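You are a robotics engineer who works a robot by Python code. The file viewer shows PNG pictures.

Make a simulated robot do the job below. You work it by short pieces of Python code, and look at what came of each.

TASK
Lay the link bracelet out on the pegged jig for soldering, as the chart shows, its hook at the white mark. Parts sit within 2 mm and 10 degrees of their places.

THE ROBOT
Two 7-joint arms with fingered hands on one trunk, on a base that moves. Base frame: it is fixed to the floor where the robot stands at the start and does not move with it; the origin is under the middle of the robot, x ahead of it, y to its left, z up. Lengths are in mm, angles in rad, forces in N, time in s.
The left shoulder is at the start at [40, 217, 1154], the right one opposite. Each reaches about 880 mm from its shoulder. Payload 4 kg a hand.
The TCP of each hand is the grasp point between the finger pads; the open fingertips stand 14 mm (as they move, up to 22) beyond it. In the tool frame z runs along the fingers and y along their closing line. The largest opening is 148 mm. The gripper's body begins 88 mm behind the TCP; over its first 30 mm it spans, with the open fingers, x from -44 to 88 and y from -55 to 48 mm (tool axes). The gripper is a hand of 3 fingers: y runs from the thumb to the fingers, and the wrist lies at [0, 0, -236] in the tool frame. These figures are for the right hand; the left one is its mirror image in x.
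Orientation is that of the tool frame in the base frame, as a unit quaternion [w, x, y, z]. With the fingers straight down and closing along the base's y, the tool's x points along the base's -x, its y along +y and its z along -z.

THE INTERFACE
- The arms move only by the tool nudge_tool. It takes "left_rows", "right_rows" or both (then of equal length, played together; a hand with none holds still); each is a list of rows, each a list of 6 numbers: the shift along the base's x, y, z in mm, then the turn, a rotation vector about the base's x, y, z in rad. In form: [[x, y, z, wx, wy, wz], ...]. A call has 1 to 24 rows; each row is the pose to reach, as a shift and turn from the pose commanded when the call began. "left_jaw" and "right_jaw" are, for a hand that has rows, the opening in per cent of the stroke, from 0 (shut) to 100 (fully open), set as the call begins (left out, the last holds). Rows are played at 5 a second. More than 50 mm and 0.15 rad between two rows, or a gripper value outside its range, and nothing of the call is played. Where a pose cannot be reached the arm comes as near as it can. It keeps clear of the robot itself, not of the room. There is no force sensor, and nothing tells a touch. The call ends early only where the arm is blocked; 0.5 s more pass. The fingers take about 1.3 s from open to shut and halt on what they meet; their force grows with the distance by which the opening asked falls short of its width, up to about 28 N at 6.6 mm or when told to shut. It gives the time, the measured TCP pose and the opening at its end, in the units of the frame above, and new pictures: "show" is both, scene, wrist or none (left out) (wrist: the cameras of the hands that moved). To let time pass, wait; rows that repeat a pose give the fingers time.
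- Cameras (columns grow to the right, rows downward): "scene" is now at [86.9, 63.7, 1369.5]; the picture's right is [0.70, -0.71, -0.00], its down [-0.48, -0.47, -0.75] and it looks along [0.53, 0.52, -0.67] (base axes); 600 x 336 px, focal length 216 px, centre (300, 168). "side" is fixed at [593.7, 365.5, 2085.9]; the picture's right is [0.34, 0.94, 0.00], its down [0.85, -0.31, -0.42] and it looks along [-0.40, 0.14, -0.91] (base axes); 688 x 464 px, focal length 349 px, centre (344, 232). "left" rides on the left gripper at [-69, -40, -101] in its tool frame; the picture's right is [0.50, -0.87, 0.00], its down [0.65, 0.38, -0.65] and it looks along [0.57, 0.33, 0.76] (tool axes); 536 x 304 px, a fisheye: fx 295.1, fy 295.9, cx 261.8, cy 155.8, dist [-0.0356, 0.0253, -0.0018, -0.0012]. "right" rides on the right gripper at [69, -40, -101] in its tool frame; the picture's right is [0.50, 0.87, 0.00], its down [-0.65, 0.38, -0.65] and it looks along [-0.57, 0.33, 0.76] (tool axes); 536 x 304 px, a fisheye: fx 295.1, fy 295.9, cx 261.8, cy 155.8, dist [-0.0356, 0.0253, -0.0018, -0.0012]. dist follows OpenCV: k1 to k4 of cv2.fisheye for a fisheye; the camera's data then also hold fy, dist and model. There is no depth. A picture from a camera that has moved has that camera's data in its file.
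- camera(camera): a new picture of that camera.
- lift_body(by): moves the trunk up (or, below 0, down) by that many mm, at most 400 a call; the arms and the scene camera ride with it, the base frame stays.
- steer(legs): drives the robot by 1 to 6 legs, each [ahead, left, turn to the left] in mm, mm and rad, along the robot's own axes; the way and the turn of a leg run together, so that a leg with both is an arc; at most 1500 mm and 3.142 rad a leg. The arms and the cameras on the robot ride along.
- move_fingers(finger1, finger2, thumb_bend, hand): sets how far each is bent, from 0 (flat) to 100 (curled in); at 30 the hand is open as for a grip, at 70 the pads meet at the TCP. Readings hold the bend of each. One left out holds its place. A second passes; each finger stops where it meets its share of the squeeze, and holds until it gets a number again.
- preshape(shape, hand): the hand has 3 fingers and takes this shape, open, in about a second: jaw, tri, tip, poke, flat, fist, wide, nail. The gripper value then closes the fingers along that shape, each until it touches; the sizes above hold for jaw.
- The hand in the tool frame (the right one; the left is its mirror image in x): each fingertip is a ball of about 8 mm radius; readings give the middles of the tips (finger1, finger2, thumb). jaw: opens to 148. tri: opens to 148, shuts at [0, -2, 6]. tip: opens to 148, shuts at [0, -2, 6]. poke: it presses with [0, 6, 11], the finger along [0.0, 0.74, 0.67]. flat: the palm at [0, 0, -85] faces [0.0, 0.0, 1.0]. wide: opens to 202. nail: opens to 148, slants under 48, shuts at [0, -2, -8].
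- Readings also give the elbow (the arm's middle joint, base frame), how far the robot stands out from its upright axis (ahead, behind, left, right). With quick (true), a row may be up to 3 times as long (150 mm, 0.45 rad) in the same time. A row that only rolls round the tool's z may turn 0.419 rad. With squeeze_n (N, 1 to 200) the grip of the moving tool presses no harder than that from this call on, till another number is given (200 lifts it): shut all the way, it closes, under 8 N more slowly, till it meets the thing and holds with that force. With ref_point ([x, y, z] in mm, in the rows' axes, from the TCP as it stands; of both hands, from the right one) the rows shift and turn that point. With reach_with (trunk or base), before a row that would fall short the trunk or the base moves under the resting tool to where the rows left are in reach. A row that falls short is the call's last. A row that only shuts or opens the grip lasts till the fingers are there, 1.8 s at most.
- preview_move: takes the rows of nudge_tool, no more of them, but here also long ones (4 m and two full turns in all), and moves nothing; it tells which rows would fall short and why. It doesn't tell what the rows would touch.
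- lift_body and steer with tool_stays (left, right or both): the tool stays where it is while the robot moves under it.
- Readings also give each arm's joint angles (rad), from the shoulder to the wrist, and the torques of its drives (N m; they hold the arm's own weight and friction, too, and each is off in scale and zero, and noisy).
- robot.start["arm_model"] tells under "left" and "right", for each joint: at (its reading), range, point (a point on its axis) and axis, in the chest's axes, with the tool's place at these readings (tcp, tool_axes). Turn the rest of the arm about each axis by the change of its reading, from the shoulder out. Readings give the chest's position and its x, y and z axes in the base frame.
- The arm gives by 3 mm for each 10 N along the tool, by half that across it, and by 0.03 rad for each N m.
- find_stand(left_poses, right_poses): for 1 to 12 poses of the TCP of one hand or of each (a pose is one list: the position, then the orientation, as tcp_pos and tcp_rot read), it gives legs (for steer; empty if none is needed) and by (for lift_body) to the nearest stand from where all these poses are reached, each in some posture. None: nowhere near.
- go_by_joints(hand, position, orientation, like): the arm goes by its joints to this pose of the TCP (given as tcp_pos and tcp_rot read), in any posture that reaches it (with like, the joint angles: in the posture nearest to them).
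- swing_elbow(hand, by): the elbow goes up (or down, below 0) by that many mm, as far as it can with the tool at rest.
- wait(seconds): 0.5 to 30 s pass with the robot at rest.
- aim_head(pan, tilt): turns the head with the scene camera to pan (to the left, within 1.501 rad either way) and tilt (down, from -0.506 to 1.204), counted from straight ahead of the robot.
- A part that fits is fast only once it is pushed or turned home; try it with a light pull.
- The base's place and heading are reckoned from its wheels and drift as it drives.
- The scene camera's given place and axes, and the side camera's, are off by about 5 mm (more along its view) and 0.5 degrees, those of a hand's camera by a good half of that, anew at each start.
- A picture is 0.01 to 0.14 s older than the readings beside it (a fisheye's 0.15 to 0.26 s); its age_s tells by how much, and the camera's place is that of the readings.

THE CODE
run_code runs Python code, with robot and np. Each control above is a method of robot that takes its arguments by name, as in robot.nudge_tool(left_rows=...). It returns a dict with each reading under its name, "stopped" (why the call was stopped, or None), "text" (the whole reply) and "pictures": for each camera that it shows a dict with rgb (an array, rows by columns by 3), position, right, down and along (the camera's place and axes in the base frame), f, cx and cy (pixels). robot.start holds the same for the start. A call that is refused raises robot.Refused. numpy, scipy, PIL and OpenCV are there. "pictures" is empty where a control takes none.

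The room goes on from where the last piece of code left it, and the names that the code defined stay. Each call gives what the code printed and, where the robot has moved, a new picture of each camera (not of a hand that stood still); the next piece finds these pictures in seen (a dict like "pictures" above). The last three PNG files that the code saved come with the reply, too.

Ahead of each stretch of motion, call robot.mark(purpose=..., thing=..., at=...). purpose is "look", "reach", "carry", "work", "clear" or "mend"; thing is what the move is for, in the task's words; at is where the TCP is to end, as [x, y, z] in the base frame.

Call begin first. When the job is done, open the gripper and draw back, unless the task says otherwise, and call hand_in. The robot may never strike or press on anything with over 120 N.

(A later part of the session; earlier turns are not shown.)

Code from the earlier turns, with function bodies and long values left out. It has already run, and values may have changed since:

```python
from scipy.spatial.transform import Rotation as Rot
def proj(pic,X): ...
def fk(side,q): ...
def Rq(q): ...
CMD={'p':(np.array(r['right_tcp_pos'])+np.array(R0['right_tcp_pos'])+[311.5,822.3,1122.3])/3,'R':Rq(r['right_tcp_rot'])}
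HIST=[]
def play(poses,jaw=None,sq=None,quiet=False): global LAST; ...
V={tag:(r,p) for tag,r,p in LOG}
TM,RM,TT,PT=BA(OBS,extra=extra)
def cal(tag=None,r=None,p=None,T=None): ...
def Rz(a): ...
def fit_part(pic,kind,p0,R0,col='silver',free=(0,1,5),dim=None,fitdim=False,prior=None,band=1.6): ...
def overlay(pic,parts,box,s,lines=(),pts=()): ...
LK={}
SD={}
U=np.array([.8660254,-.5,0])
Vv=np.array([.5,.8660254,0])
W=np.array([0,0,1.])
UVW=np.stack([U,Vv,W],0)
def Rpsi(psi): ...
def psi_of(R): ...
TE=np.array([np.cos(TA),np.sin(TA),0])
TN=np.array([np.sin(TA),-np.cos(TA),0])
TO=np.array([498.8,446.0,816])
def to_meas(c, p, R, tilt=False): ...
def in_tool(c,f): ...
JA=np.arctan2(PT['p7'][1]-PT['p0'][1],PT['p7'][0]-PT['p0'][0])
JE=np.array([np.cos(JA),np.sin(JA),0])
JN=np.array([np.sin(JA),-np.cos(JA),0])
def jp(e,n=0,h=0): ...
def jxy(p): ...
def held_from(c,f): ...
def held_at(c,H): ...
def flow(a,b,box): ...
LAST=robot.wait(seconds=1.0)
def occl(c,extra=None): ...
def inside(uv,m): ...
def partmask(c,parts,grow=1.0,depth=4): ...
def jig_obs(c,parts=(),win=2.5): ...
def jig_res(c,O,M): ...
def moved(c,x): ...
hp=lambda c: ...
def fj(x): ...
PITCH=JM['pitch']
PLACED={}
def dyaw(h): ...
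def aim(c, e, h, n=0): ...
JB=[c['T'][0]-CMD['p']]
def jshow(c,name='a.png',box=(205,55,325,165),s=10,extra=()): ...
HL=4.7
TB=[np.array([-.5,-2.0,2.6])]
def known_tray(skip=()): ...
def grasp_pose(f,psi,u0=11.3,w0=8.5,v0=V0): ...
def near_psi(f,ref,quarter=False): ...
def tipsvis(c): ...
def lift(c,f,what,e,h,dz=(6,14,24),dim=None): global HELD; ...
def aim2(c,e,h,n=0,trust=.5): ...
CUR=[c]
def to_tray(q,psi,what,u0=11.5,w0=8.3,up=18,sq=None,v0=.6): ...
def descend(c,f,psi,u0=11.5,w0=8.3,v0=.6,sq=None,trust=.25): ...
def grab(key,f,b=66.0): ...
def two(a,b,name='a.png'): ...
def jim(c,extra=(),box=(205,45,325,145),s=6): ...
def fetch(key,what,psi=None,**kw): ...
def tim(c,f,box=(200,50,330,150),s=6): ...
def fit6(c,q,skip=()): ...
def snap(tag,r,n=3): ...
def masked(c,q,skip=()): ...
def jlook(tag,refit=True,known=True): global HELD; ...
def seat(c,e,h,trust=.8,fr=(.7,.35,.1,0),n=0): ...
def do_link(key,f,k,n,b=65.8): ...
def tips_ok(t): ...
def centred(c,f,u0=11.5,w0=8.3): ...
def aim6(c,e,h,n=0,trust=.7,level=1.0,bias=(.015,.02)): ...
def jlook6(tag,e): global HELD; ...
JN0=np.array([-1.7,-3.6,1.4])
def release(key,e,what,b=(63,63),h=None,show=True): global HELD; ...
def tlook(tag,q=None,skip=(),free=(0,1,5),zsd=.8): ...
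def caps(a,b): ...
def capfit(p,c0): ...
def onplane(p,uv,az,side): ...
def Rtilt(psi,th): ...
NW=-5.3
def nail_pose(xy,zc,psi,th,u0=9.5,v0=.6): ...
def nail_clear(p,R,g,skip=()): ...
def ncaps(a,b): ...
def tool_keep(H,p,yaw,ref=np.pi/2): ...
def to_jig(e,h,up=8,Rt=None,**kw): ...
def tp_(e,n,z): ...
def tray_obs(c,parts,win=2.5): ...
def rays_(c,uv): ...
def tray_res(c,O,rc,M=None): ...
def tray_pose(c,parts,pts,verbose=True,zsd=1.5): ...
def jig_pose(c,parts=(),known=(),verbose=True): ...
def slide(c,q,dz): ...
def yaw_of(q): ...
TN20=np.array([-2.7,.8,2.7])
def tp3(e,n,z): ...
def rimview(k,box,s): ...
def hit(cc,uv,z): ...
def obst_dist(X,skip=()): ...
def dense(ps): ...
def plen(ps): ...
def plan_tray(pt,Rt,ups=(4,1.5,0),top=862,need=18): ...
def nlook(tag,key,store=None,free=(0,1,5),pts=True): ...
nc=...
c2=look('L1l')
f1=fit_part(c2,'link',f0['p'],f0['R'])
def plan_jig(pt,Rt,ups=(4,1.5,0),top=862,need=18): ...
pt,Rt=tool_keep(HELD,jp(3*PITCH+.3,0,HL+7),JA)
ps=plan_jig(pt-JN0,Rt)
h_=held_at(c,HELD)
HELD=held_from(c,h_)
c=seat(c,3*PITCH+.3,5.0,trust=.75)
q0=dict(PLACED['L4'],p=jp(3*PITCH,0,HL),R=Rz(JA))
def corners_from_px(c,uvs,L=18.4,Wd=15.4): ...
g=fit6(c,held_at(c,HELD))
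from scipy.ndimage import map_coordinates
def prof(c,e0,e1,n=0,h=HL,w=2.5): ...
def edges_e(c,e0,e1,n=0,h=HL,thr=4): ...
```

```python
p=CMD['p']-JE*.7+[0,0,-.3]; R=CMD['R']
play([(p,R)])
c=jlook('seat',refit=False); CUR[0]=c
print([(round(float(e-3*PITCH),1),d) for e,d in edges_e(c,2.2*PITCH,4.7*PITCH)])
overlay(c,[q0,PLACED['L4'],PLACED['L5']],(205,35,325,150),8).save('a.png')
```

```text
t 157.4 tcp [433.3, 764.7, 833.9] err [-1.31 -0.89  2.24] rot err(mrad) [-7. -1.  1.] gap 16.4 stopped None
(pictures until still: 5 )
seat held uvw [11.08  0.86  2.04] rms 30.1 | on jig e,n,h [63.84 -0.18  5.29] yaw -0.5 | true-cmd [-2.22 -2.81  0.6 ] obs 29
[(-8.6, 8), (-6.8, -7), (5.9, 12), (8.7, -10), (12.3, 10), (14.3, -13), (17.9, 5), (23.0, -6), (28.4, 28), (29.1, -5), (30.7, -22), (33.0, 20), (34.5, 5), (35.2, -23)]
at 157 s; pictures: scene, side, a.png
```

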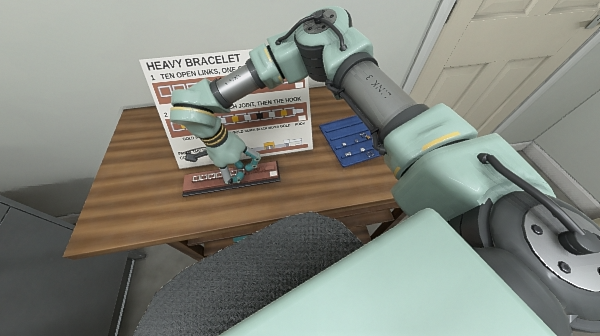

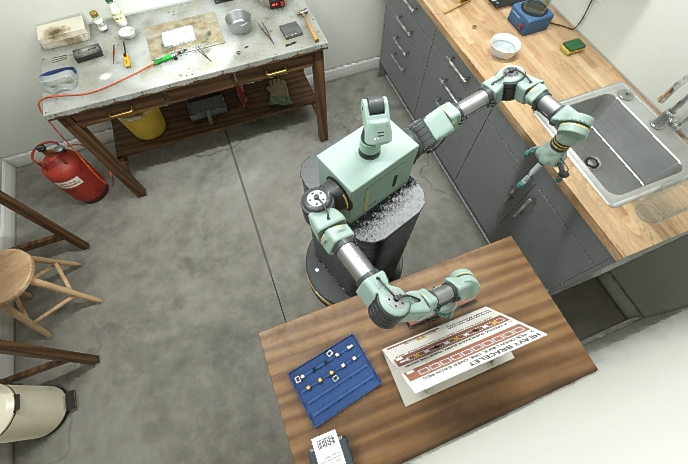

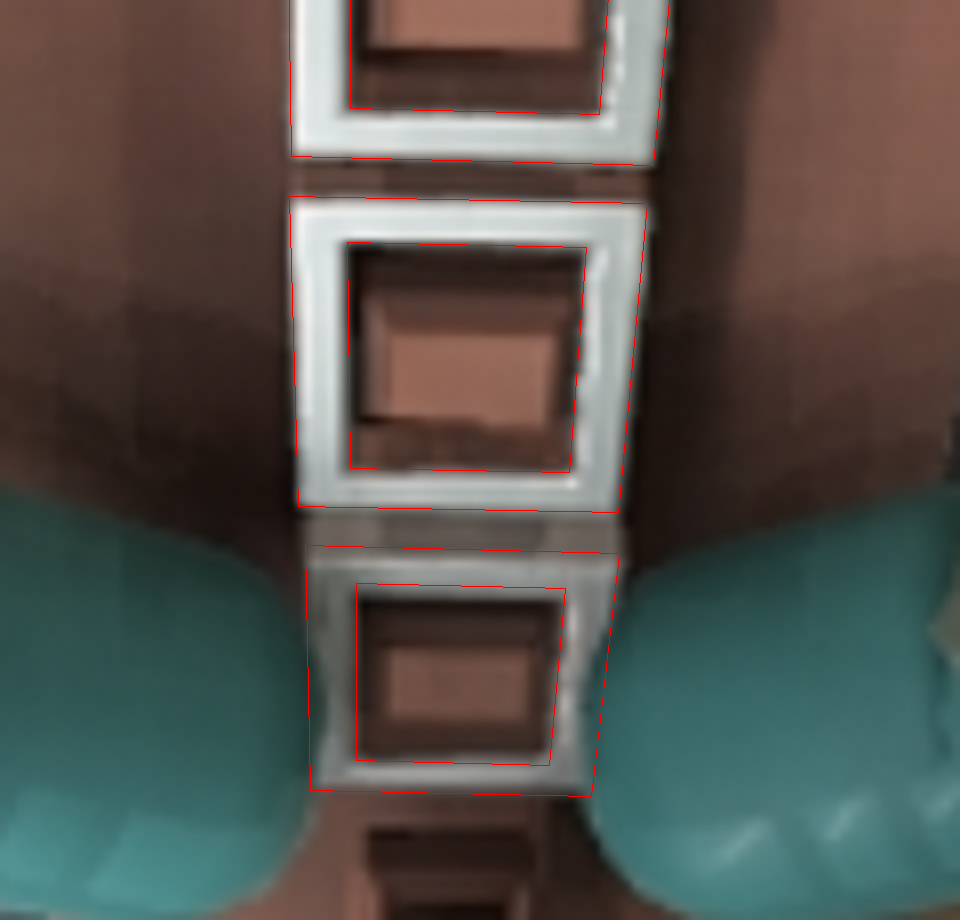

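```python
p=CMD['p']-JE*.9+[0,0,-.2]; R=CMD['R']
play([(p,R)])
c=jlook('seat',refit=False); CUR[0]=c
print([(round(float(e-3*PITCH),1),d) for e,d in edges_e(c,2.2*PITCH,4.7*PITCH)])
overlay(c,[q0,PLACED['L4'],PLACED['L5']],(205,35,325,150),8).save('a.png')
```

```text
t 158.3 tcp [433.4, 763.9, 833.5] err [-1.23 -0.79  2.04] rot err(mrad) [-7. -1.  1.] gap 16.4 stopped None
(pictures until still: 7 )
seat held uvw [11.08  0.86  2.04] rms 30.1 | on jig e,n,h [63.5  -0.17  5.02] yaw -0.5 | true-cmd [-2.22 -2.25  0.53] obs 29
[(-9.6, 6), (-7.0, -11), (5.7, 13), (7.2, 5), (8.0, -16), (12.2, 17), (14.4, -11), (17.9, 7), (22.9, -5), (28.3, 30), (30.7, -19), (32.9, 21), (35.2, -23)]
at 158 s; pictures: scene, side, a.png
```

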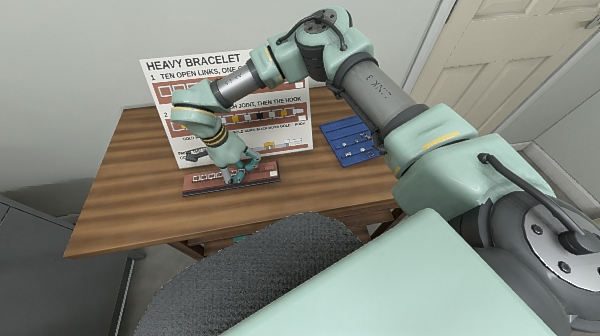

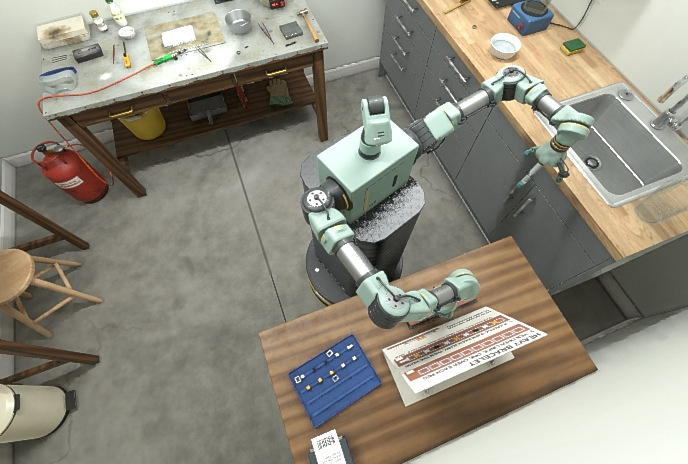

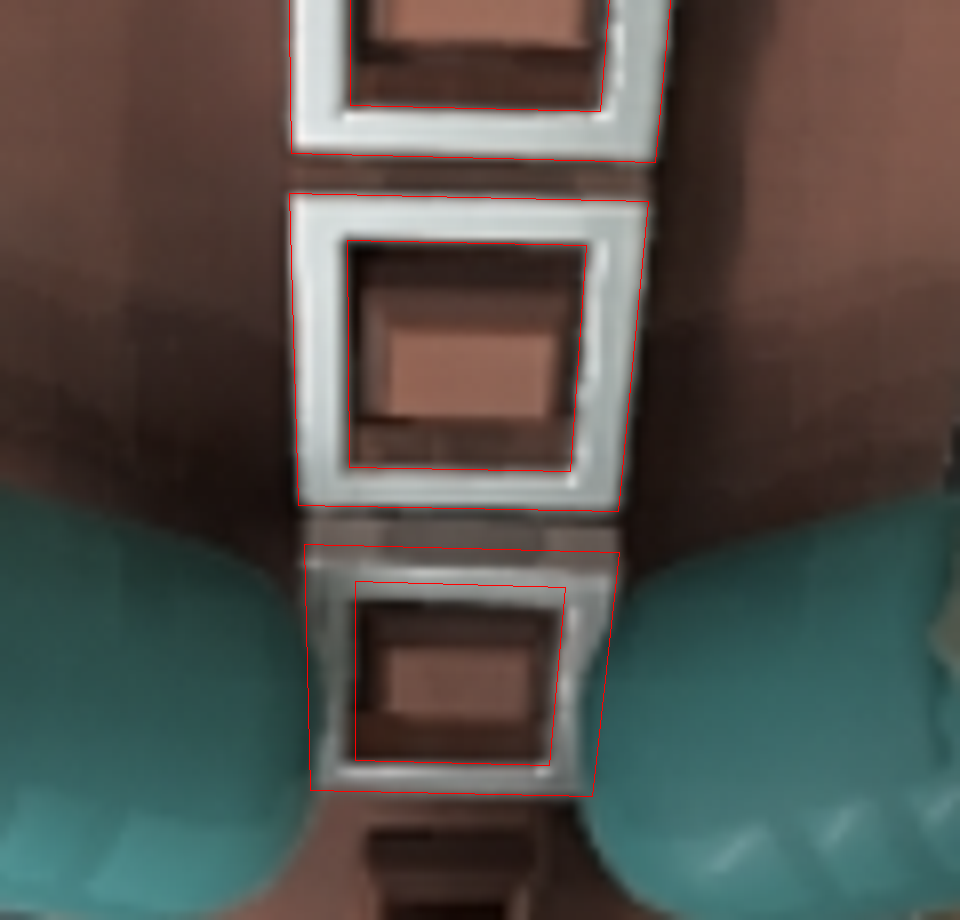

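```python
def nrelease(key,q0,what,jaw=17.6,box=(205,35,325,150)):
    global HELD
    robot.mark(purpose="clear", thing=what, at=[float(v) for v in CMD['p']+JB[0]+[0,0,30]])
    play([(CMD['p'],CMD['R'])],jaw=jaw)
    HELD=None; PLACED[key]=dict(q0,kind='x')
    c=jlook('rel'); CUR[0]=c; col=q0.get('col','silver')
    f=fit_part(masked(c,q0,(key,)),q0['kind'],q0['p'],q0['R'],col=col); f['col']=col; f6=fit6(c,f,(key,)); e0=jxy(q0['p'])*[1,1,0]
    print('lies at',jxy(f['p'])-e0,'yaw',round(dyaw(f),1),'rms',round(f['rms'],1),'| 6dof',jxy(f6['p'])-e0,'normal',np.array([f6['R'][:,2]@JE,f6['R'][:,2]@JN]))
    PLACED[key]=f; overlay(c,list(PLACED.values()),box,8).save('a.png'); return c,f
c,f=nrelease('L3',q0,'link on peg 4 of 10')
print([(round(float(e-3*PITCH),1),d) for e,d in edges_e(c,2.2*PITCH,4.7*PITCH)])
```

```text
t 159.5 tcp [435.0, 762.3, 832.5] err [ 0.37 -2.39  1.04] rot err(mrad) [-7. -1.  1.] gap 25.4 stopped None
(pictures until still: 7 )
lies at [-0.09 -0.48  4.7 ] yaw 0.1 rms 18.5 | 6dof [ 0.05 -0.48  4.92] normal [0.02 0.02]
[(-12.6, 4), (-9.8, 7), (-8.3, 5), (-7.2, -13), (-3.1, 5), (1.9, -5), (7.0, 16), (9.2, -16), (12.0, 16), (14.6, -21), (17.7, 7), (23.0, -5), (25.3, -4), (28.4, 29), (30.7, -25), (33.1, 23), (34.4, 4), (35.2, -22)]
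at 160 s; pictures: scene, right, side, a.png
```

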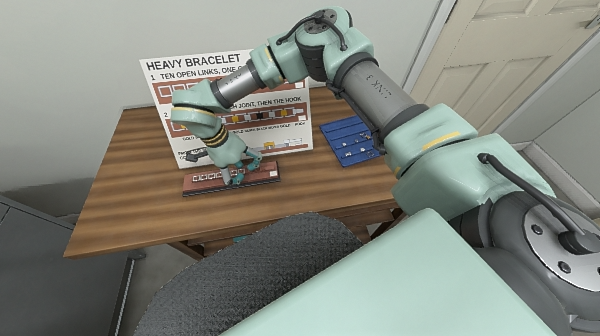

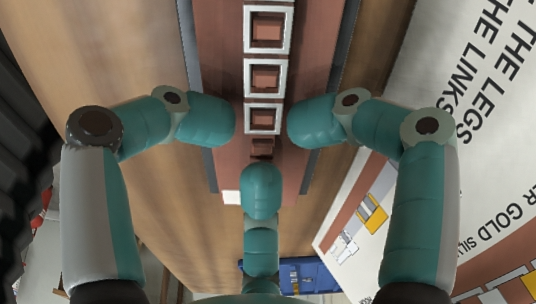

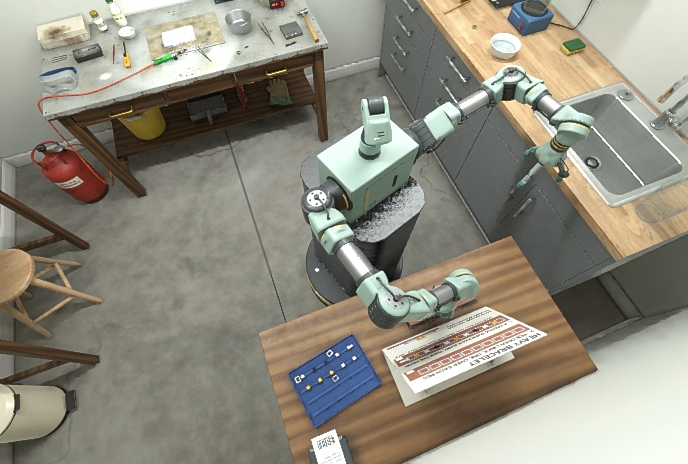

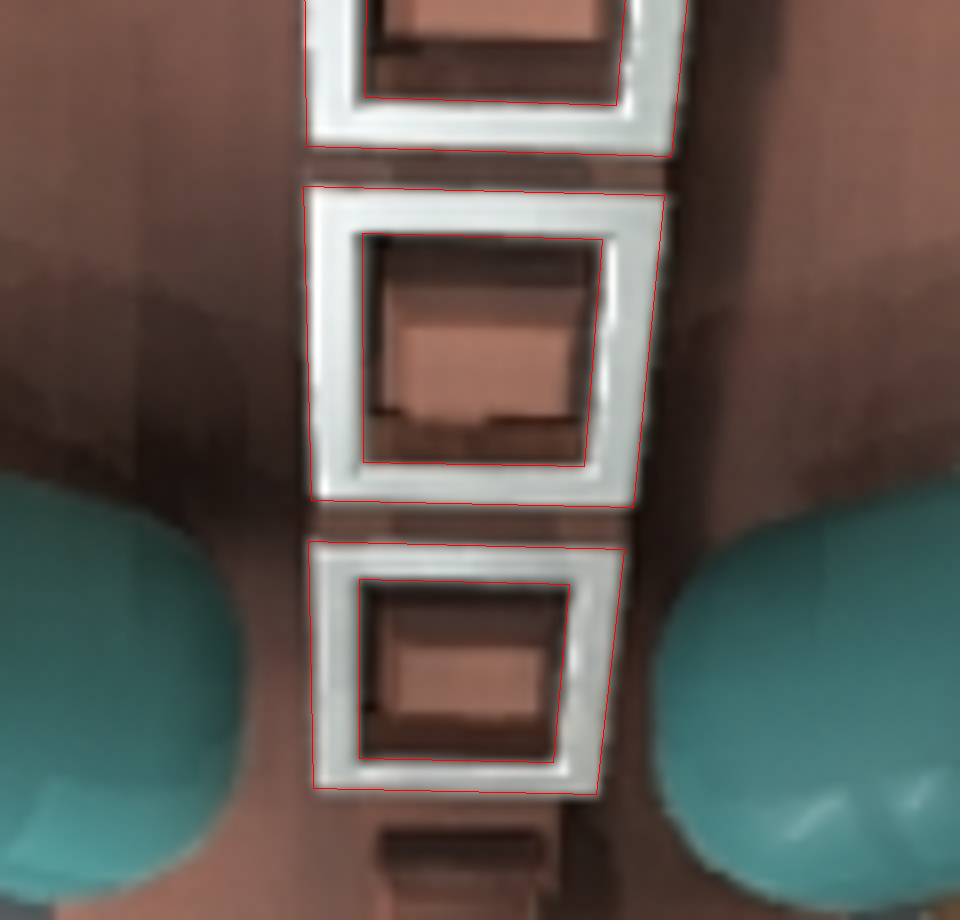

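```python
def azv(a): return np.array([np.cos(np.radians(a)),np.sin(np.radians(a)),0.])
PAIR={'T1':(-30,0),'T2':(-150,120),'12':(90,-120)}
CEN=.2*U+.7*Vv
def pair_pose(xy,zc,out,th,pair='T1',u0=9.3):
    # out: base direction from the tool axis to the pinch line
    az,dpsi=PAIR[pair]; Up=azv(az); R=Rpsi(out-np.radians(dpsi)); ax=np.cross(R@Up,[0,0,1.])
    R=Rot.from_rotvec(-th*ax/np.linalg.norm(ax)).as_matrix()@R
    return np.array([xy[0],xy[1],zc])-R@(u0*Up+CEN+NW*W),R
a=pair_pose([500,400],812,.5,.2); b=nail_pose([500,400],812,.5,.2,v0=.7); print(a[0]-b[0],np.abs(a[1]-b[1]).max())
ZF=802.8
for key,outs in (('L7',(199,195)),('L9',(191.5,195,199))):
    q=LK[key]; print(key,q['p'],(q['p']-TO)@TE,(q['p']-TO)@TN,np.degrees(yaw_of(q))%180)
    for out in outs:
        for th in (8,12):
            pg,Rg=pair_pose(q['p'][:2],ZF+10,np.radians(out),np.radians(th),'T2',10.2)
            print(out,th,'open',nail_clear(pg,Rg,29.5+4,(key,)),'shut',nail_clear(pg,Rg,20+4,(key,)))
print(np.degrees(psi_of(Rg)),Rg@W)
print(V['74L1g'][0]['right_fingertips'],V['74L1g'][0]['right_tcp_pos'],V['74L1g'][0]['right_finger_gap'])
for k in ('74L1g','76L1l'):
    r=V[k][0]; print([np.round(Rq(r['right_tcp_rot']).T@(np.array(t_)-r['right_tcp_pos']),1) for t_ in r['right_fingertips']])
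```

```text
[-0.  0.  0.] 7.443133054341189e-10
L7 [536.82 365.49 806.4 ] -86.47470475060467 21.20208371100062 109.06723623499029
199 8 open {'f1': ('rail2', 6.3), 'f2': ('G2', -1.7), 'th': ('S2', -6.3)} shut {'f1': ('rail2', 2.2), 'f2': ('G2', 1.2), 'th': ('S2', -4.3)}
199 12 open {'f1': ('rail2', 7.4), 'f2': ('G2', -2.8), 'th': ('S2', -7.2)} shut {'f1': ('rail2', 3.4), 'f2': ('G2', 0.4), 'th': ('S2', -5.0)}
195 8 open {'f1': ('rail2', 6.5), 'f2': ('G2', -3.6), 'th': ('S2', -6.4)} shut {'f1': ('rail2', 2.3), 'f2': ('G2', -0.2), 'th': ('S2', -4.4)}
195 12 open {'f1': ('rail2', 7.6), 'f2': ('G2', -4.7), 'th': ('S2', -7.4)} shut {'f1': ('rail2', 3.6), 'f2': ('G2', -1.0), 'th': ('S2', -5.3)}
L9 [455.31 372.36 806.4 ] -63.49227913870331 -57.300640315731684 113.34431111260656
191.5 8 open {'f1': ('rail0', 7.0), 'f2': ('rim', -3.9), 'th': ('rim', -3.9)} shut {'f1': ('rail0', 2.8), 'f2': ('rim', -2.3), 'th': ('rim', -2.3)}
191.5 12 open {'f1': ('rail0', 8.1), 'f2': ('rim', -4.6), 'th': ('rim', -4.6)} shut {'f1': ('rail0', 4.0), 'f2': ('rim', -2.9), 'th': ('rim', -2.9)}
195 8 open {'f1': ('S2', 5.6), 'f2': ('rim', -2.8), 'th': ('rim', -5.0)} shut {'f1': ('rail0', 2.7), 'f2': ('rim', -1.2), 'th': ('rim', -3.2)}
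195 12 open {'f1': ('rail0', 8.0), 'f2': ('rim', -3.5), 'th': ('rim', -5.6)} shut {'f1': ('rail0', 3.9), 'f2': ('rim', -2.0), 'th': ('rim', -3.9)}
199 8 open {'f1': ('S2', 3.8), 'f2': ('rim', -1.2), 'th': ('rim', -6.0)} shut {'f1': ('rail0', 2.5), 'f2': ('rim', 0.2), 'th': ('rim', -4.2)}
199 12 open {'f1': ('S3', 6.5), 'f2': ('rim', -2.1), 'th': ('rim', -6.5)} shut {'f1': ('S3', 3.4), 'f2': ('rim', -0.7), 'th': ('rim', -4.7)}
79.54511543017402 [ 0.2   0.07 -0.98]
[[17.7, 10.8, -7.2], [-17.5, 8.8, -7.6], [0.2, -20.9, -8.0]] [571.7, 456.6, 814.5] 25.4
[array([-388.5,  353.3,  951.4]), array([-423. ,  355.1,  958.4]), array([-405. ,  384.7,  958.7])]
[array([-389.1,  349.7,  966.1]), array([-414.6,  351. ,  972.6]), array([-402.1,  374.9,  971.4])]
at 160 s; pictures: none, as the robot has not moved
```

```python
for k in ('74L1g','64N3','44L10c'):
    r=V[k][0]; print(k,np.round(np.degrees(psi_of(Rq(r['right_tcp_rot'])))),np.round(np.degrees(r["right joints allow a turn about the tool's z of"])),r['right_joint angles'])
def nc(pg,Rg,g,skip): return {k:(v[0],v[1]) for k,v in nail_clear(pg,Rg,g,skip).items()}
def ten(e,n): return (TO+e*TE+n*TN)[:2]
q=LK['L7']
for th in (10,13):
  for out in (11.5,19):
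    print('th',th,'out',out)
    for nm,e,n,gp,u0 in (('down',-91,20.5,35,13.75),('dragged',-104,20,35,13.75),('half',-104,20,28,10.2),('shut',-104,20,19,10.2)):
        pg,Rg=pair_pose(ten(e,n),ZF+10,np.radians(out),np.radians(th),'T1',u0); print('  ',nm,nc(pg,Rg,gp,('L7',)))
q=LK['L9']
for th in (0,4):
  for out in (191.5,196):
   for n in (-55,-56):
    pg,Rg=pair_pose(ten(-63.5,n),ZF+10,np.radians(out),np.radians(th),'T2',10.2); print(th,out,n,nc(pg,Rg,28,('L9',)),nc(pg,Rg,19,('L9',)))
```

```text
74L1g 30.0 [ 270. -100.] [1.604, 0.853, -1.991, 1.339, -1.901, 1.67, -1.285]
64N3 17.0 [ 250. -100.] [1.574, 1.002, -1.981, 1.312, -1.899, 1.67, -1.246]
Traceback (most recent call last):
  File "code107", line 2, in <module>
    r=V[k][0]; print(k,np.round(np.degrees(psi_of(Rq(r['right_tcp_rot'])))),np.round(np.degrees(r["right joints allow a turn about the tool's z of"])),r['right_joint angles'])
                                                                                                ~^^^^^^^^^^^^^^^^^^^^^^^^^^^^^^^^^^^^^^^^^^^^^^^^^^^
KeyError: "right joints allow a turn about the tool's z of"
at 160 s; pictures: none, as the robot has not moved
```

```python
def nc(pg,Rg,g,skip): return {k:(v[0],v[1]) for k,v in nail_clear(pg,Rg,g,skip).items()}
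def ten(e,n): return (TO+e*TE+n*TN)[:2]
for th in (10,13):
  for out in (11.5,19):
    print('th',th,'out',out)
    for nm,e,n,gp,u0 in (('down',-91,20.5,35,13.75),('dragged',-104,20,35,13.75),('half',-104,20,28,10.2),('shut',-104,20,19,10.2)):
        pg,Rg=pair_pose(ten(e,n),ZF+10,np.radians(out),np.radians(th),'T1',u0); print('  ',nm,nc(pg,Rg,gp,('L7',)))
for th in (0,4):
  for out in (191.5,196):
   for n in (-55,-56):
    pg,Rg=pair_pose(ten(-63.5,n),ZF+10,np.radians(out),np.radians(th),'T2',10.2); print(th,out,n,nc(pg,Rg,28,('L9',)),nc(pg,Rg,19,('L9',)))
```

```text
th 10 out 11.5
   down {'f1': ('rail2', 1.8), 'f2': ('B1', 2.1), 'th': ('rail2', 1.8)}
   dragged {'f1': ('rail2', 2.0), 'f2': ('B1', 4.9), 'th': ('rail2', 2.0)}
   half {'f1': ('rail2', 0.8), 'f2': ('G1', 3.6), 'th': ('rail2', 0.8)}
   shut {'f1': ('rail2', 2.3), 'f2': ('rail1', 0.7), 'th': ('rail2', 2.3)}
th 10 out 19
   down {'f1': ('rail2', -0.5), 'f2': ('B1', 2.6), 'th': ('rail1', 4.2)}
   dragged {'f1': ('rail2', -0.3), 'f2': ('rail0', 7.9), 'th': ('G1', 3.0)}
   half {'f1': ('rail2', -1.2), 'f2': ('rail1', 4.0), 'th': ('rail2', 3.6)}
   shut {'f1': ('rail2', 0.4), 'f2': ('rail1', 0.6), 'th': ('G1', 2.8)}
th 13 out 11.5
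   down {'f1': ('rail2', 1.2), 'f2': ('B1', 4.6), 'th': ('rail2', 1.2)}
   dragged {'f1': ('rail2', 1.4), 'f2': ('B1', 7.0), 'th': ('rail2', 1.4)}
   half {'f1': ('rail2', 0.2), 'f2': ('G1', 3.9), 'th': ('rail2', 0.2)}
   shut {'f1': ('rail2', 1.7), 'f2': ('G1', 1.1), 'th': ('rail2', 1.7)}
th 13 out 19
   down {'f1': ('rail2', -1.0), 'f2': ('B1', 4.9), 'th': ('rail2', 4.1)}
   dragged {'f1': ('rail2', -0.7), 'f2': ('rail0', 10.1), 'th': ('G1', 3.0)}
   half {'f1': ('rail2', -1.7), 'f2': ('rail1', 5.1), 'th': ('rail2', 2.8)}
   shut {'f1': ('rail2', -0.1), 'f2': ('rail1', 1.7), 'th': ('G1', 2.8)}
0 191.5 -55 {'f1': ('rail1', 1.2), 'f2': ('rim', -0.2), 'th': ('rim', -0.2)} {'f1': ('rail0', 0.7), 'f2': ('rim', 1.4), 'th': ('rim', 1.4)}
0 191.5 -56 {'f1': ('rail1', 1.7), 'f2': ('rim', -0.8), 'th': ('rim', -0.8)} {'f1': ('rail0', -0.2), 'f2': ('rim', 0.7), 'th': ('rim', 0.7)}
0 196 -55 {'f1': ('S2', 0.8), 'f2': ('rim', 1.6), 'th': ('rim', -1.6)} {'f1': ('rail0', 0.6), 'f2': ('B1', 0.8), 'th': ('rim', -0.0)}
0 196 -56 {'f1': ('S2', 0.9), 'f2': ('rim', 0.9), 'th': ('rim', -2.3)} {'f1': ('rail0', -0.3), 'f2': ('B1', 1.8), 'th': ('rim', -0.7)}
4 191.5 -55 {'f1': ('rail1', 4.3), 'f2': ('rim', -0.8), 'th': ('rim', -0.8)} {'f1': ('rail0', 1.5), 'f2': ('rim', 0.7), 'th': ('rim', 0.7)}
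4 191.5 -56 {'f1': ('rail0', 4.7), 'f2': ('rim', -1.5), 'th': ('rim', -1.5)} {'f1': ('rail0', 0.6), 'f2': ('rim', 0.0), 'th': ('rim', 0.0)}
4 196 -55 {'f1': ('S2', 2.8), 'f2': ('rim', 0.8), 'th': ('rim', -2.3)} {'f1': ('rail0', 1.4), 'f2': ('B1', 0.8), 'th': ('rim', -0.7)}
4 196 -56 {'f1': ('S2', 3.1), 'f2': ('rim', 0.1), 'th': ('rim', -2.9)} {'f1': ('rail0', 0.5), 'f2': ('rim', 1.6), 'th': ('rim', -1.3)}
at 160 s; pictures: none, as the robot has not moved
```

```python
TH=np.radians(12); OUT=np.radians(15)
pg,Rg=pair_pose(ten(-90.6,20.3),ZF+9.5,OUT,TH,'T1',13.75); print(nc(pg+[0,0,.5],Rg,35,('L7',)))
ps=plan_tray(pg-TN20+[0,0,12],Rg)
robot.mark(purpose="reach", thing="link", at=[float(v) for v in pg])
play(ps,jaw=23.6)
TB[0]=TN20+[0,0,-.5]
c,f=nlook('L7h','L7')
def rails(e0=-199,e1=26.7): return [np.array([tp3(e,n0+s*3.65,809.4) for e in np.linspace(e0,e1,30)]) for s in (-1,1) for n0 in (-39.5,0,39.5,79)]
overlay(c,[f]+list(SD.values()),(150,30,390,220),4,lines=rails()).save('a.png')
```

```text
{'f1': ('rail2', 0.4), 'f2': ('B1', 3.7), 'th': ('rail2', 2.8)}
17 rows, chart clear 21 21 (445, 490, (0.1, 0.9))
t 163.7 tcp [524.4, 353.6, 821.1] err [-0.63 -3.73  1.78] rot err(mrad) [-8.  2. -4.] gap 34.0 stopped None
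(pictures until still: 4 )
tray fix [1.01 1.04 1.78 1.2  0.09 5.6 ] sd [0.26 0.34 0.31] edges 40 pts 2 rms 0.58
part moved [-0.03 -0.13  0.  ] yaw 109.3 in tool [17.39 -4.32 13.21] 94.1 rms 25.7 true-cmd [-0.85  0.23  3.69] read-cmd [-0.63 -3.73  1.78]
at 164 s; pictures: scene, right, side, a.png
```

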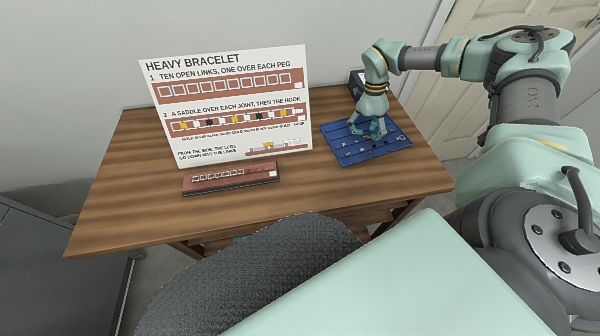

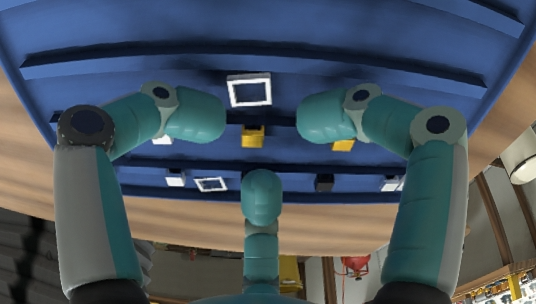

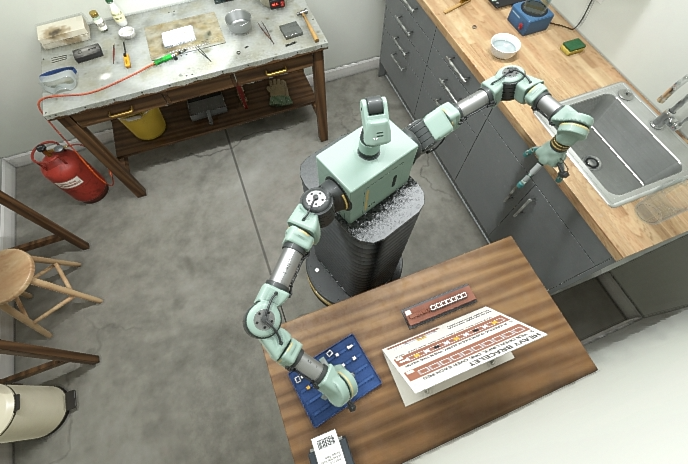

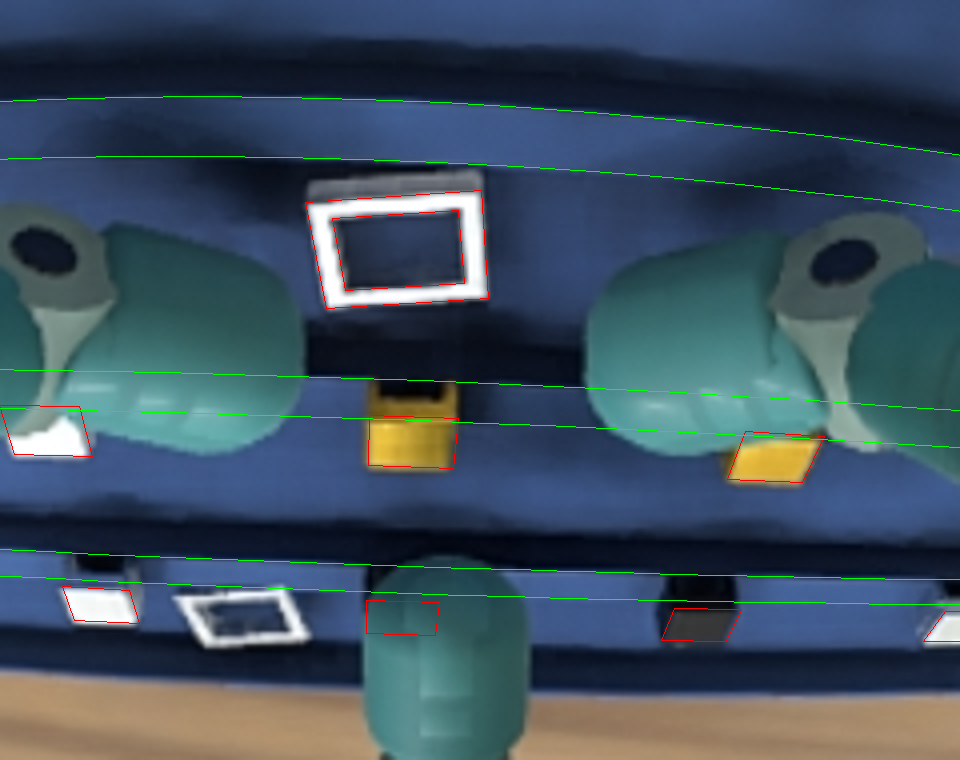

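```python
LK['L7']=f
def ten_of(p): return np.round([(p-TO)@TE,(p-TO)@TN,p[2]],2)
p,R=to_meas(c,pg,Rg,tilt=False); p=p+[0,0,.3]; d=p-CMD['p']; print('step',d)
play([(p+[0,0,-d[2]*a],R) for a in (.75,.4,.12,0)])
c,f=nlook('L7g','L7'); print(ten_of(f['p']), 'pose err',c['T'][0]-pg, nc(*c['T'],34.5,('L7',)))
f4=fit_part(c,'link',f['p'],f['R'],free=(0,1,2,5)); print('free z',f4['p'],f4['rms'],in_tool(c,f4))
overlay(c,[f]+list(SD.values()),(150,30,390,220),4,lines=rails()).save('a.png')
```

```text
step [ -1.85   0.57 -12.69]
t 165.1 tcp [523.0, 356.4, 809.9] err [-0.18 -1.5   3.27] rot err(mrad) [-8. -0. -1.] gap 34.1 stopped None
(pictures until still: 7 )
tray fix [-0.34  1.63  1.18  3.09 -1.44  5.17] sd [0.22 0.31 0.22] edges 39 pts 2 rms 0.65
part moved [ 0.07 -0.08  0.  ] yaw 109.4 in tool [16.41 -2.22  1.33] 94.3 rms 31.1 true-cmd [-0.98  1.14  4.5 ] read-cmd [-0.18 -1.5   3.27]
[-86.69  21.2  806.4 ] pose err [-0.13  0.92  1.11] {'f1': ('rail2', 1.1), 'f2': ('B1', 4.3), 'th': ('rail2', 3.2)}
free z [536.34 365.16 805.86] 30.78438984454166 (array([16.01, -2.25,  1.96]), np.float64(94.21265208143998))
at 165 s; pictures: scene, right, side, a.png
```

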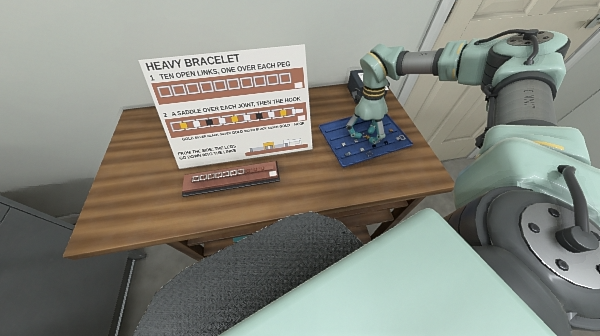

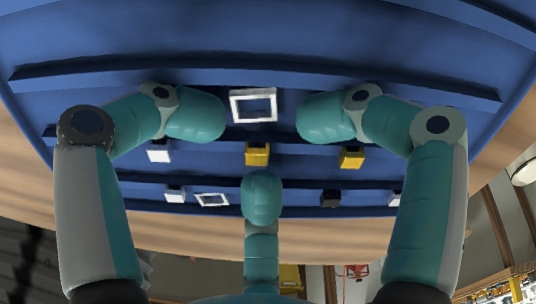

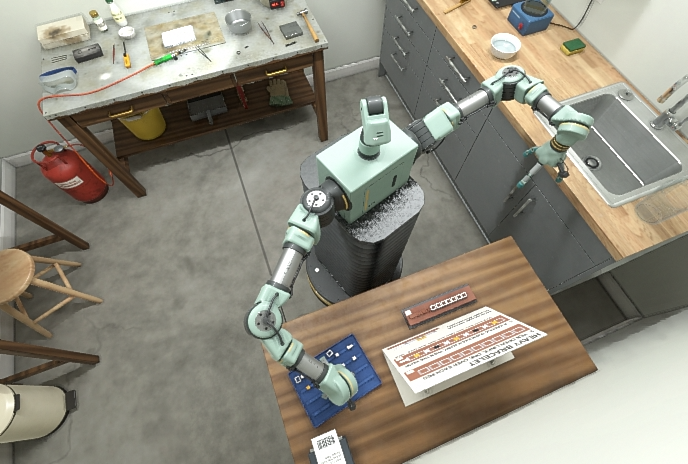

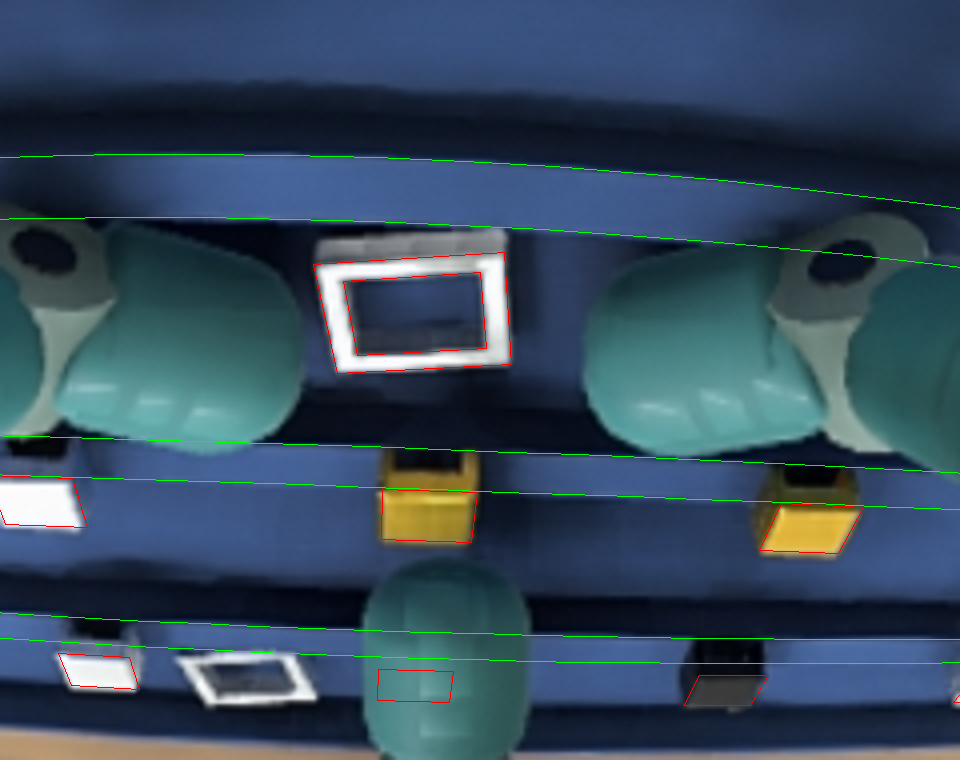

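```python
pg,Rg=pair_pose(ten(-99.5,20.3),ZF+9.6,np.radians(11.5),TH,'T1',13.7); print(nc(pg,Rg,34.5,('L7',)))
p,R=to_meas(c,pg,Rg); d=p-CMD['p']; print('step',d, ten_of(p)-ten_of(CMD['p']))
robot.mark(purpose="work", thing="link (slide it clear of the saddle)", at=[float(v) for v in pg-5*TE])
P0=CMD['p'].copy()
p1=p+TE*8
play([(p1,R),(p+TE*4.5,R),(p+TE*1.5,R),(p,R)])
LK['L7']=dict(f,p=f['p']-TE*6)
c,f=nlook('L7p','L7'); print(ten_of(f['p']), 'pose err',c['T'][0]-pg, nc(*c['T'],34.5,('L7',)))
overlay(c,[f]+list(SD.values()),(150,30,390,220),4,lines=rails()).save('a.png')
```

```text
{'f1': ('rail2', 1.2), 'f2': ('B1', 4.2), 'th': ('rail2', 1.2)}
step [ 1.79 -8.74 -1.02] [-8.93  0.01 -1.03]
t 166.2 tcp [524.4, 347.8, 808.1] err [-0.57 -1.36  2.5 ] rot err(mrad) [-6.  1.  1.] gap 34.9 stopped None
(pictures until still: 4 )
tray fix [-3.3   2.66  0.86  0.38 -4.09 14.56] sd [0.22 0.32 0.21] edges 35 pts 2 rms 0.64
part moved [-0.09  1.9   0.  ] yaw 111.6 in tool [19.12 -5.49 -0.3 ] 99.3 rms 26.0 true-cmd [-4.21  2.84  4.47] read-cmd [-0.57 -1.36  2.5 ]
[-90.81  21.48 806.4 ] pose err [-3.23  1.7  -0.03] {'f1': ('rail2', 2.7), 'f2': ('B1', 1.9), 'th': ('rail2', 2.7)}
at 166 s; pictures: scene, right, side, a.png
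```

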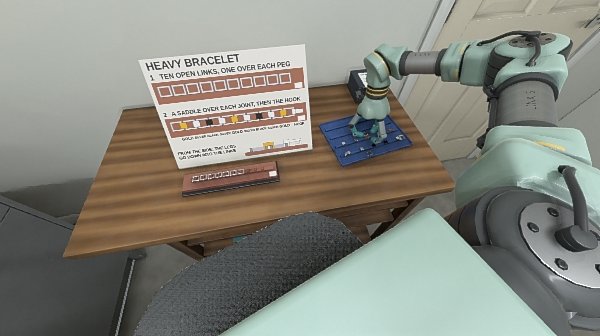

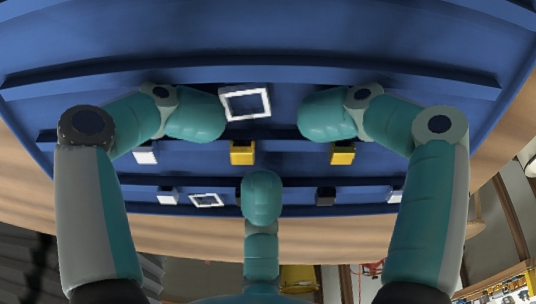

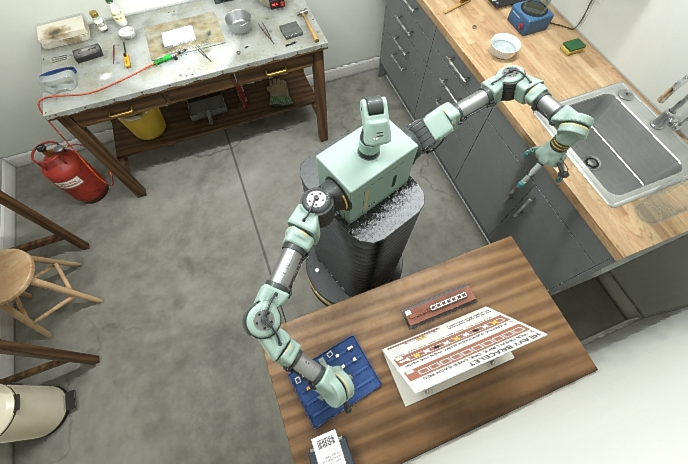

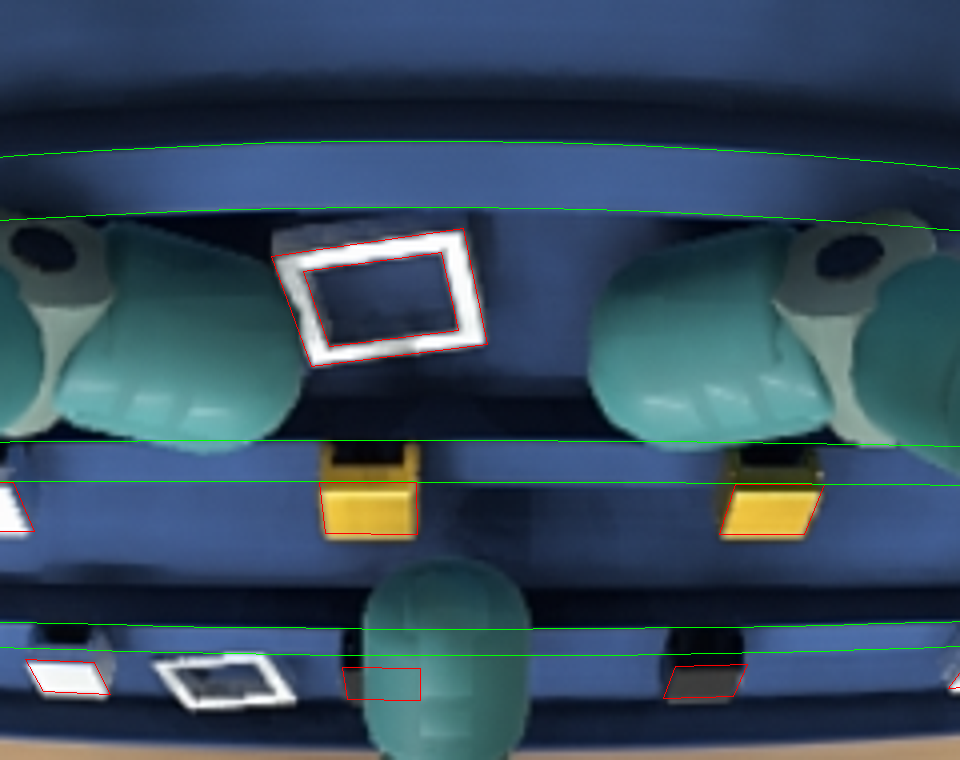

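```python
ks=list(V)[-3:]
for k in ks:
    r=V[k][0]; print(k,r['right_tcp_pos'],r['right_finger_gap'],r['right_bend'],np.round(r['right_joint torques'],2),r['right_joint angles'],r['chest position'])
    print('   ',r['right_fingertips'])
a,b,d_=[cal(k) for k in ks]
def ncaps2(a,b): return dict(th=flow(a,b,(146,80,176,104)),f1=flow(a,b,(346,84,376,108)),f2=flow(a,b,(248,200,276,230)),thtip=flow(a,b,(190,118,215,136)),f1tip=flow(a,b,(306,120,335,138)))
print(ncaps2(a,b)); print(ncaps2(b,d_))
two(overlay(b,[],(140,70,380,240),4),overlay(d_,[],(140,70,380,240),4))
```

```text
82L7h [524.4, 353.6, 821.1] 34.0 [65.0, 65.0, 53.0] [12.75 -1.32  5.75 -0.34 -0.05  0.05  0.07] [1.648, 1.145, -2.009, 1.504, -1.937, 1.679, -1.15] [-30.7, 661.8, 1150.8]
    [[22.5, 12.8, -8.2], [-21.4, 12.4, -8.1], [0.6, -25.5, -8.9]]
83L7g [523.0, 356.4, 809.9] 34.1 [65.0, 65.0, 53.0] [12.25  0.12  5.16 -0.26 -0.09  0.05  0.04] [1.614, 1.141, -2.004, 1.506, -1.934, 1.644, -1.129] [-31.0, 661.9, 1150.8]
    [[22.5, 12.8, -8.2], [-21.4, 12.4, -8.1], [0.6, -25.5, -8.9]]
84L7p [524.4, 347.8, 808.1] 34.9 [65.0, 65.0, 54.0] [13.39  0.06  5.26 -0.94 -0.17  0.15 -0.01] [1.606, 1.152, -1.995, 1.482, -1.923, 1.642, -1.105] [-30.8, 661.7, 1150.8]
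    [[22.8, 12.6, -7.6], [-21.4, 12.4, -8.1], [0.6, -25.5, -8.9]]
{'th': array([-0.07,  0.07], dtype=float32), 'f1': array([-0.24,  0.24], dtype=float32), 'f2': array([0.07, 0.03], dtype=float32), 'thtip': array([-0.02, -0.01], dtype=float32), 'f1tip': array([-0.16,  0.47], dtype=float32)}
{'th': array([-0.29, -0.3 ], dtype=float32), 'f1': array([ 1.71, -1.28], dtype=float32), 'f2': array([0.  , 0.05], dtype=float32), 'thtip': array([-0.34, -0.31], dtype=float32), 'f1tip': array([ 1.46, -1.26], dtype=float32)}
at 166 s; pictures: a.png
```

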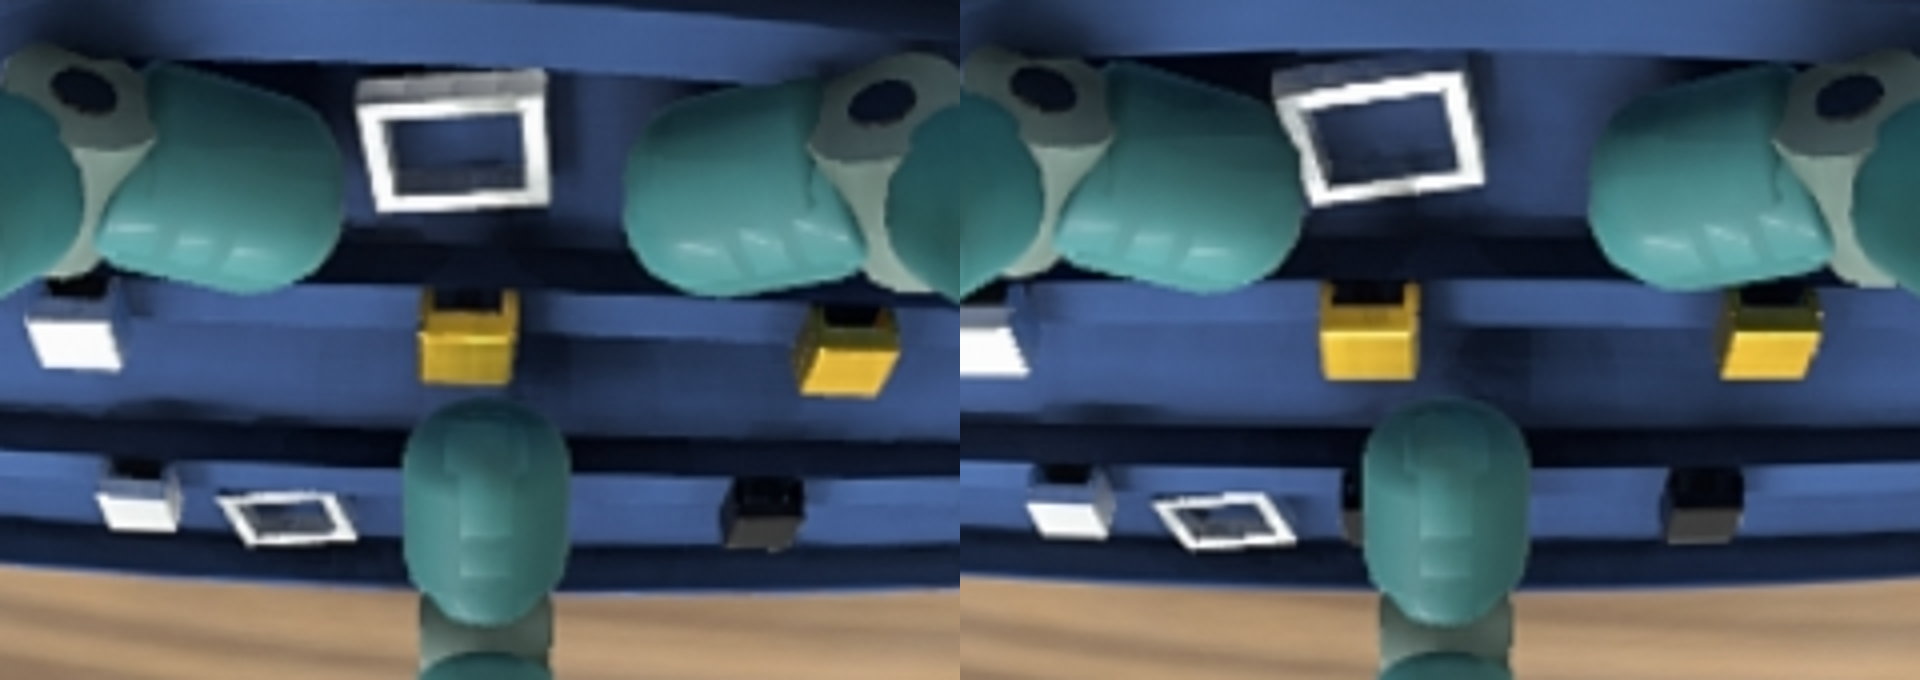

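```python
def chest(r): return np.array(r['chest position'],float), np.array(r['chest axes'],float).T
def jac(r,q=None):
    q=np.array(r['right_joint angles'] if q is None else q,float); t,Rc=chest(r); p0,R0_,_=fk('right',q); J=[]
    for i in range(7):
        d=q.copy(); d[i]+=1e-3; p1,R1,_=fk('right',d); J.append(np.r_[Rc@(p1-p0),1000*Rc@Rot.from_matrix(R1@R0_.T).as_rotvec()])
    return np.array(J), t+Rc@p0
np.set_printoptions(linewidth=160,precision=2,suppress=True)
for k in ('84L7p','80seat'):
    r=V[k][0]; J,p0=jac(r); print(k,p0,r['right_tcp_pos'],r['right_joint torques']); print(J)
print(len(HIST),len(TT),list(TT))
```

```text
84L7p [523.26 346.04 810.01] [524.4, 347.8, 808.1] [13.39, 0.06, 5.26, -0.94, -0.17, 0.15, -0.01]
[[ 0.32  0.11  0.38  0.34 -0.94 -0.  ]
 [-0.13 -0.44 -0.01  0.03  0.01 -1.  ]
 [ 0.25  0.24  0.24  0.69 -0.72  0.01]
 [-0.21  0.25 -0.01  0.27  0.27  0.92]
 [-0.13  0.19  0.02  0.73  0.57 -0.38]
 [-0.2  -0.03  0.04 -0.22  0.83 -0.5 ]
 [ 0.   -0.   -0.   -0.2  -0.04 -0.98]]
80seat [433.02 761.33 836.43] [433.4, 763.9, 833.5] [18.11, 0.68, 5.45, -0.48, 0.0, 0.11, 0.02]
[[ 0.3   0.11  0.43  0.34 -0.94 -0.  ]
 [ 0.28 -0.33  0.01  0.07  0.03 -1.  ]
 [-0.07  0.34  0.24  0.99  0.14  0.07]
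 [-0.31 -0.04 -0.02 -0.12  0.35  0.93]
 [-0.23 -0.03  0.   -0.12  0.92 -0.37]
 [-0.08 -0.19  0.04 -0.8   0.21 -0.57]
 [ 0.    0.   -0.    0.01 -0.21 -0.98]]
71 5 ['A', 'B', 'C', 'D', 'drive2']
at 166 s; pictures: none, as the robot has not moved
```

```python
LK['L7']=f
pg,Rg=pair_pose(ten(-105,20.3),ZF+10,np.radians(11.5),TH,'T1',13.7); print(nc(pg,Rg,34.5,('L7',)))
p,R=to_meas(c,pg,Rg); d=p-CMD['p']; print('step',d, ten_of(p)-ten_of(CMD['p']))
P0=CMD['p'].copy()
play([(P0+d*a,R) for a in (.35,.75,1)])
LK['L7']=dict(f,p=f['p']-TE*7.5,R=Rz(np.radians(104)))
c,f=nlook('L7p','L7'); print(ten_of(f['p']), 'pose err',c['T'][0]-pg, nc(*c['T'],34.5,('L7',)))
print(LAST['right_fingertips'],LAST['right_joint angles'])
overlay(c,[f]+list(SD.values()),(150,30,390,220),4,lines=rails()).save('a.png')
```

```text
{'f1': ('rail2', 1.5), 'f2': ('B1', 7.1), 'th': ('rail2', 1.5)}
step [ 4.33 -7.09  0.43] [-7.8   2.83  0.43]
t 167.5 tcp [528.5, 340.0, 809.4] err [-0.79 -2.07  3.37] rot err(mrad) [-1.  4.  2.] gap 34.9 stopped None
(pictures until still: 9 )
tray fix [-3.64  1.75  0.46  0.23 -6.01 19.05] sd [0.41 0.37 0.37] edges 22 pts 2 rms 0.63
part moved [1.32 0.98 0.  ] yaw 116.5 in tool [20.2  -5.95 -0.13] 104.4 rms 29.4 true-cmd [-6.7   3.    4.39] read-cmd [-0.79 -2.07  3.37]
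[-97.62  22.97 806.4 ] pose err [-2.49  0.16 -0.08] {'f1': ('rail2', 2.8), 'f2': ('B1', 5.5), 'th': ('rail2', 2.8)}
[[21.9, 13.5, -8.3], [-21.4, 12.4, -8.1], [0.6, -25.5, -8.9]] [1.602, 1.155, -1.993, 1.449, -1.911, 1.644, -1.131]
at 168 s; pictures: scene, right, side, a.png
```

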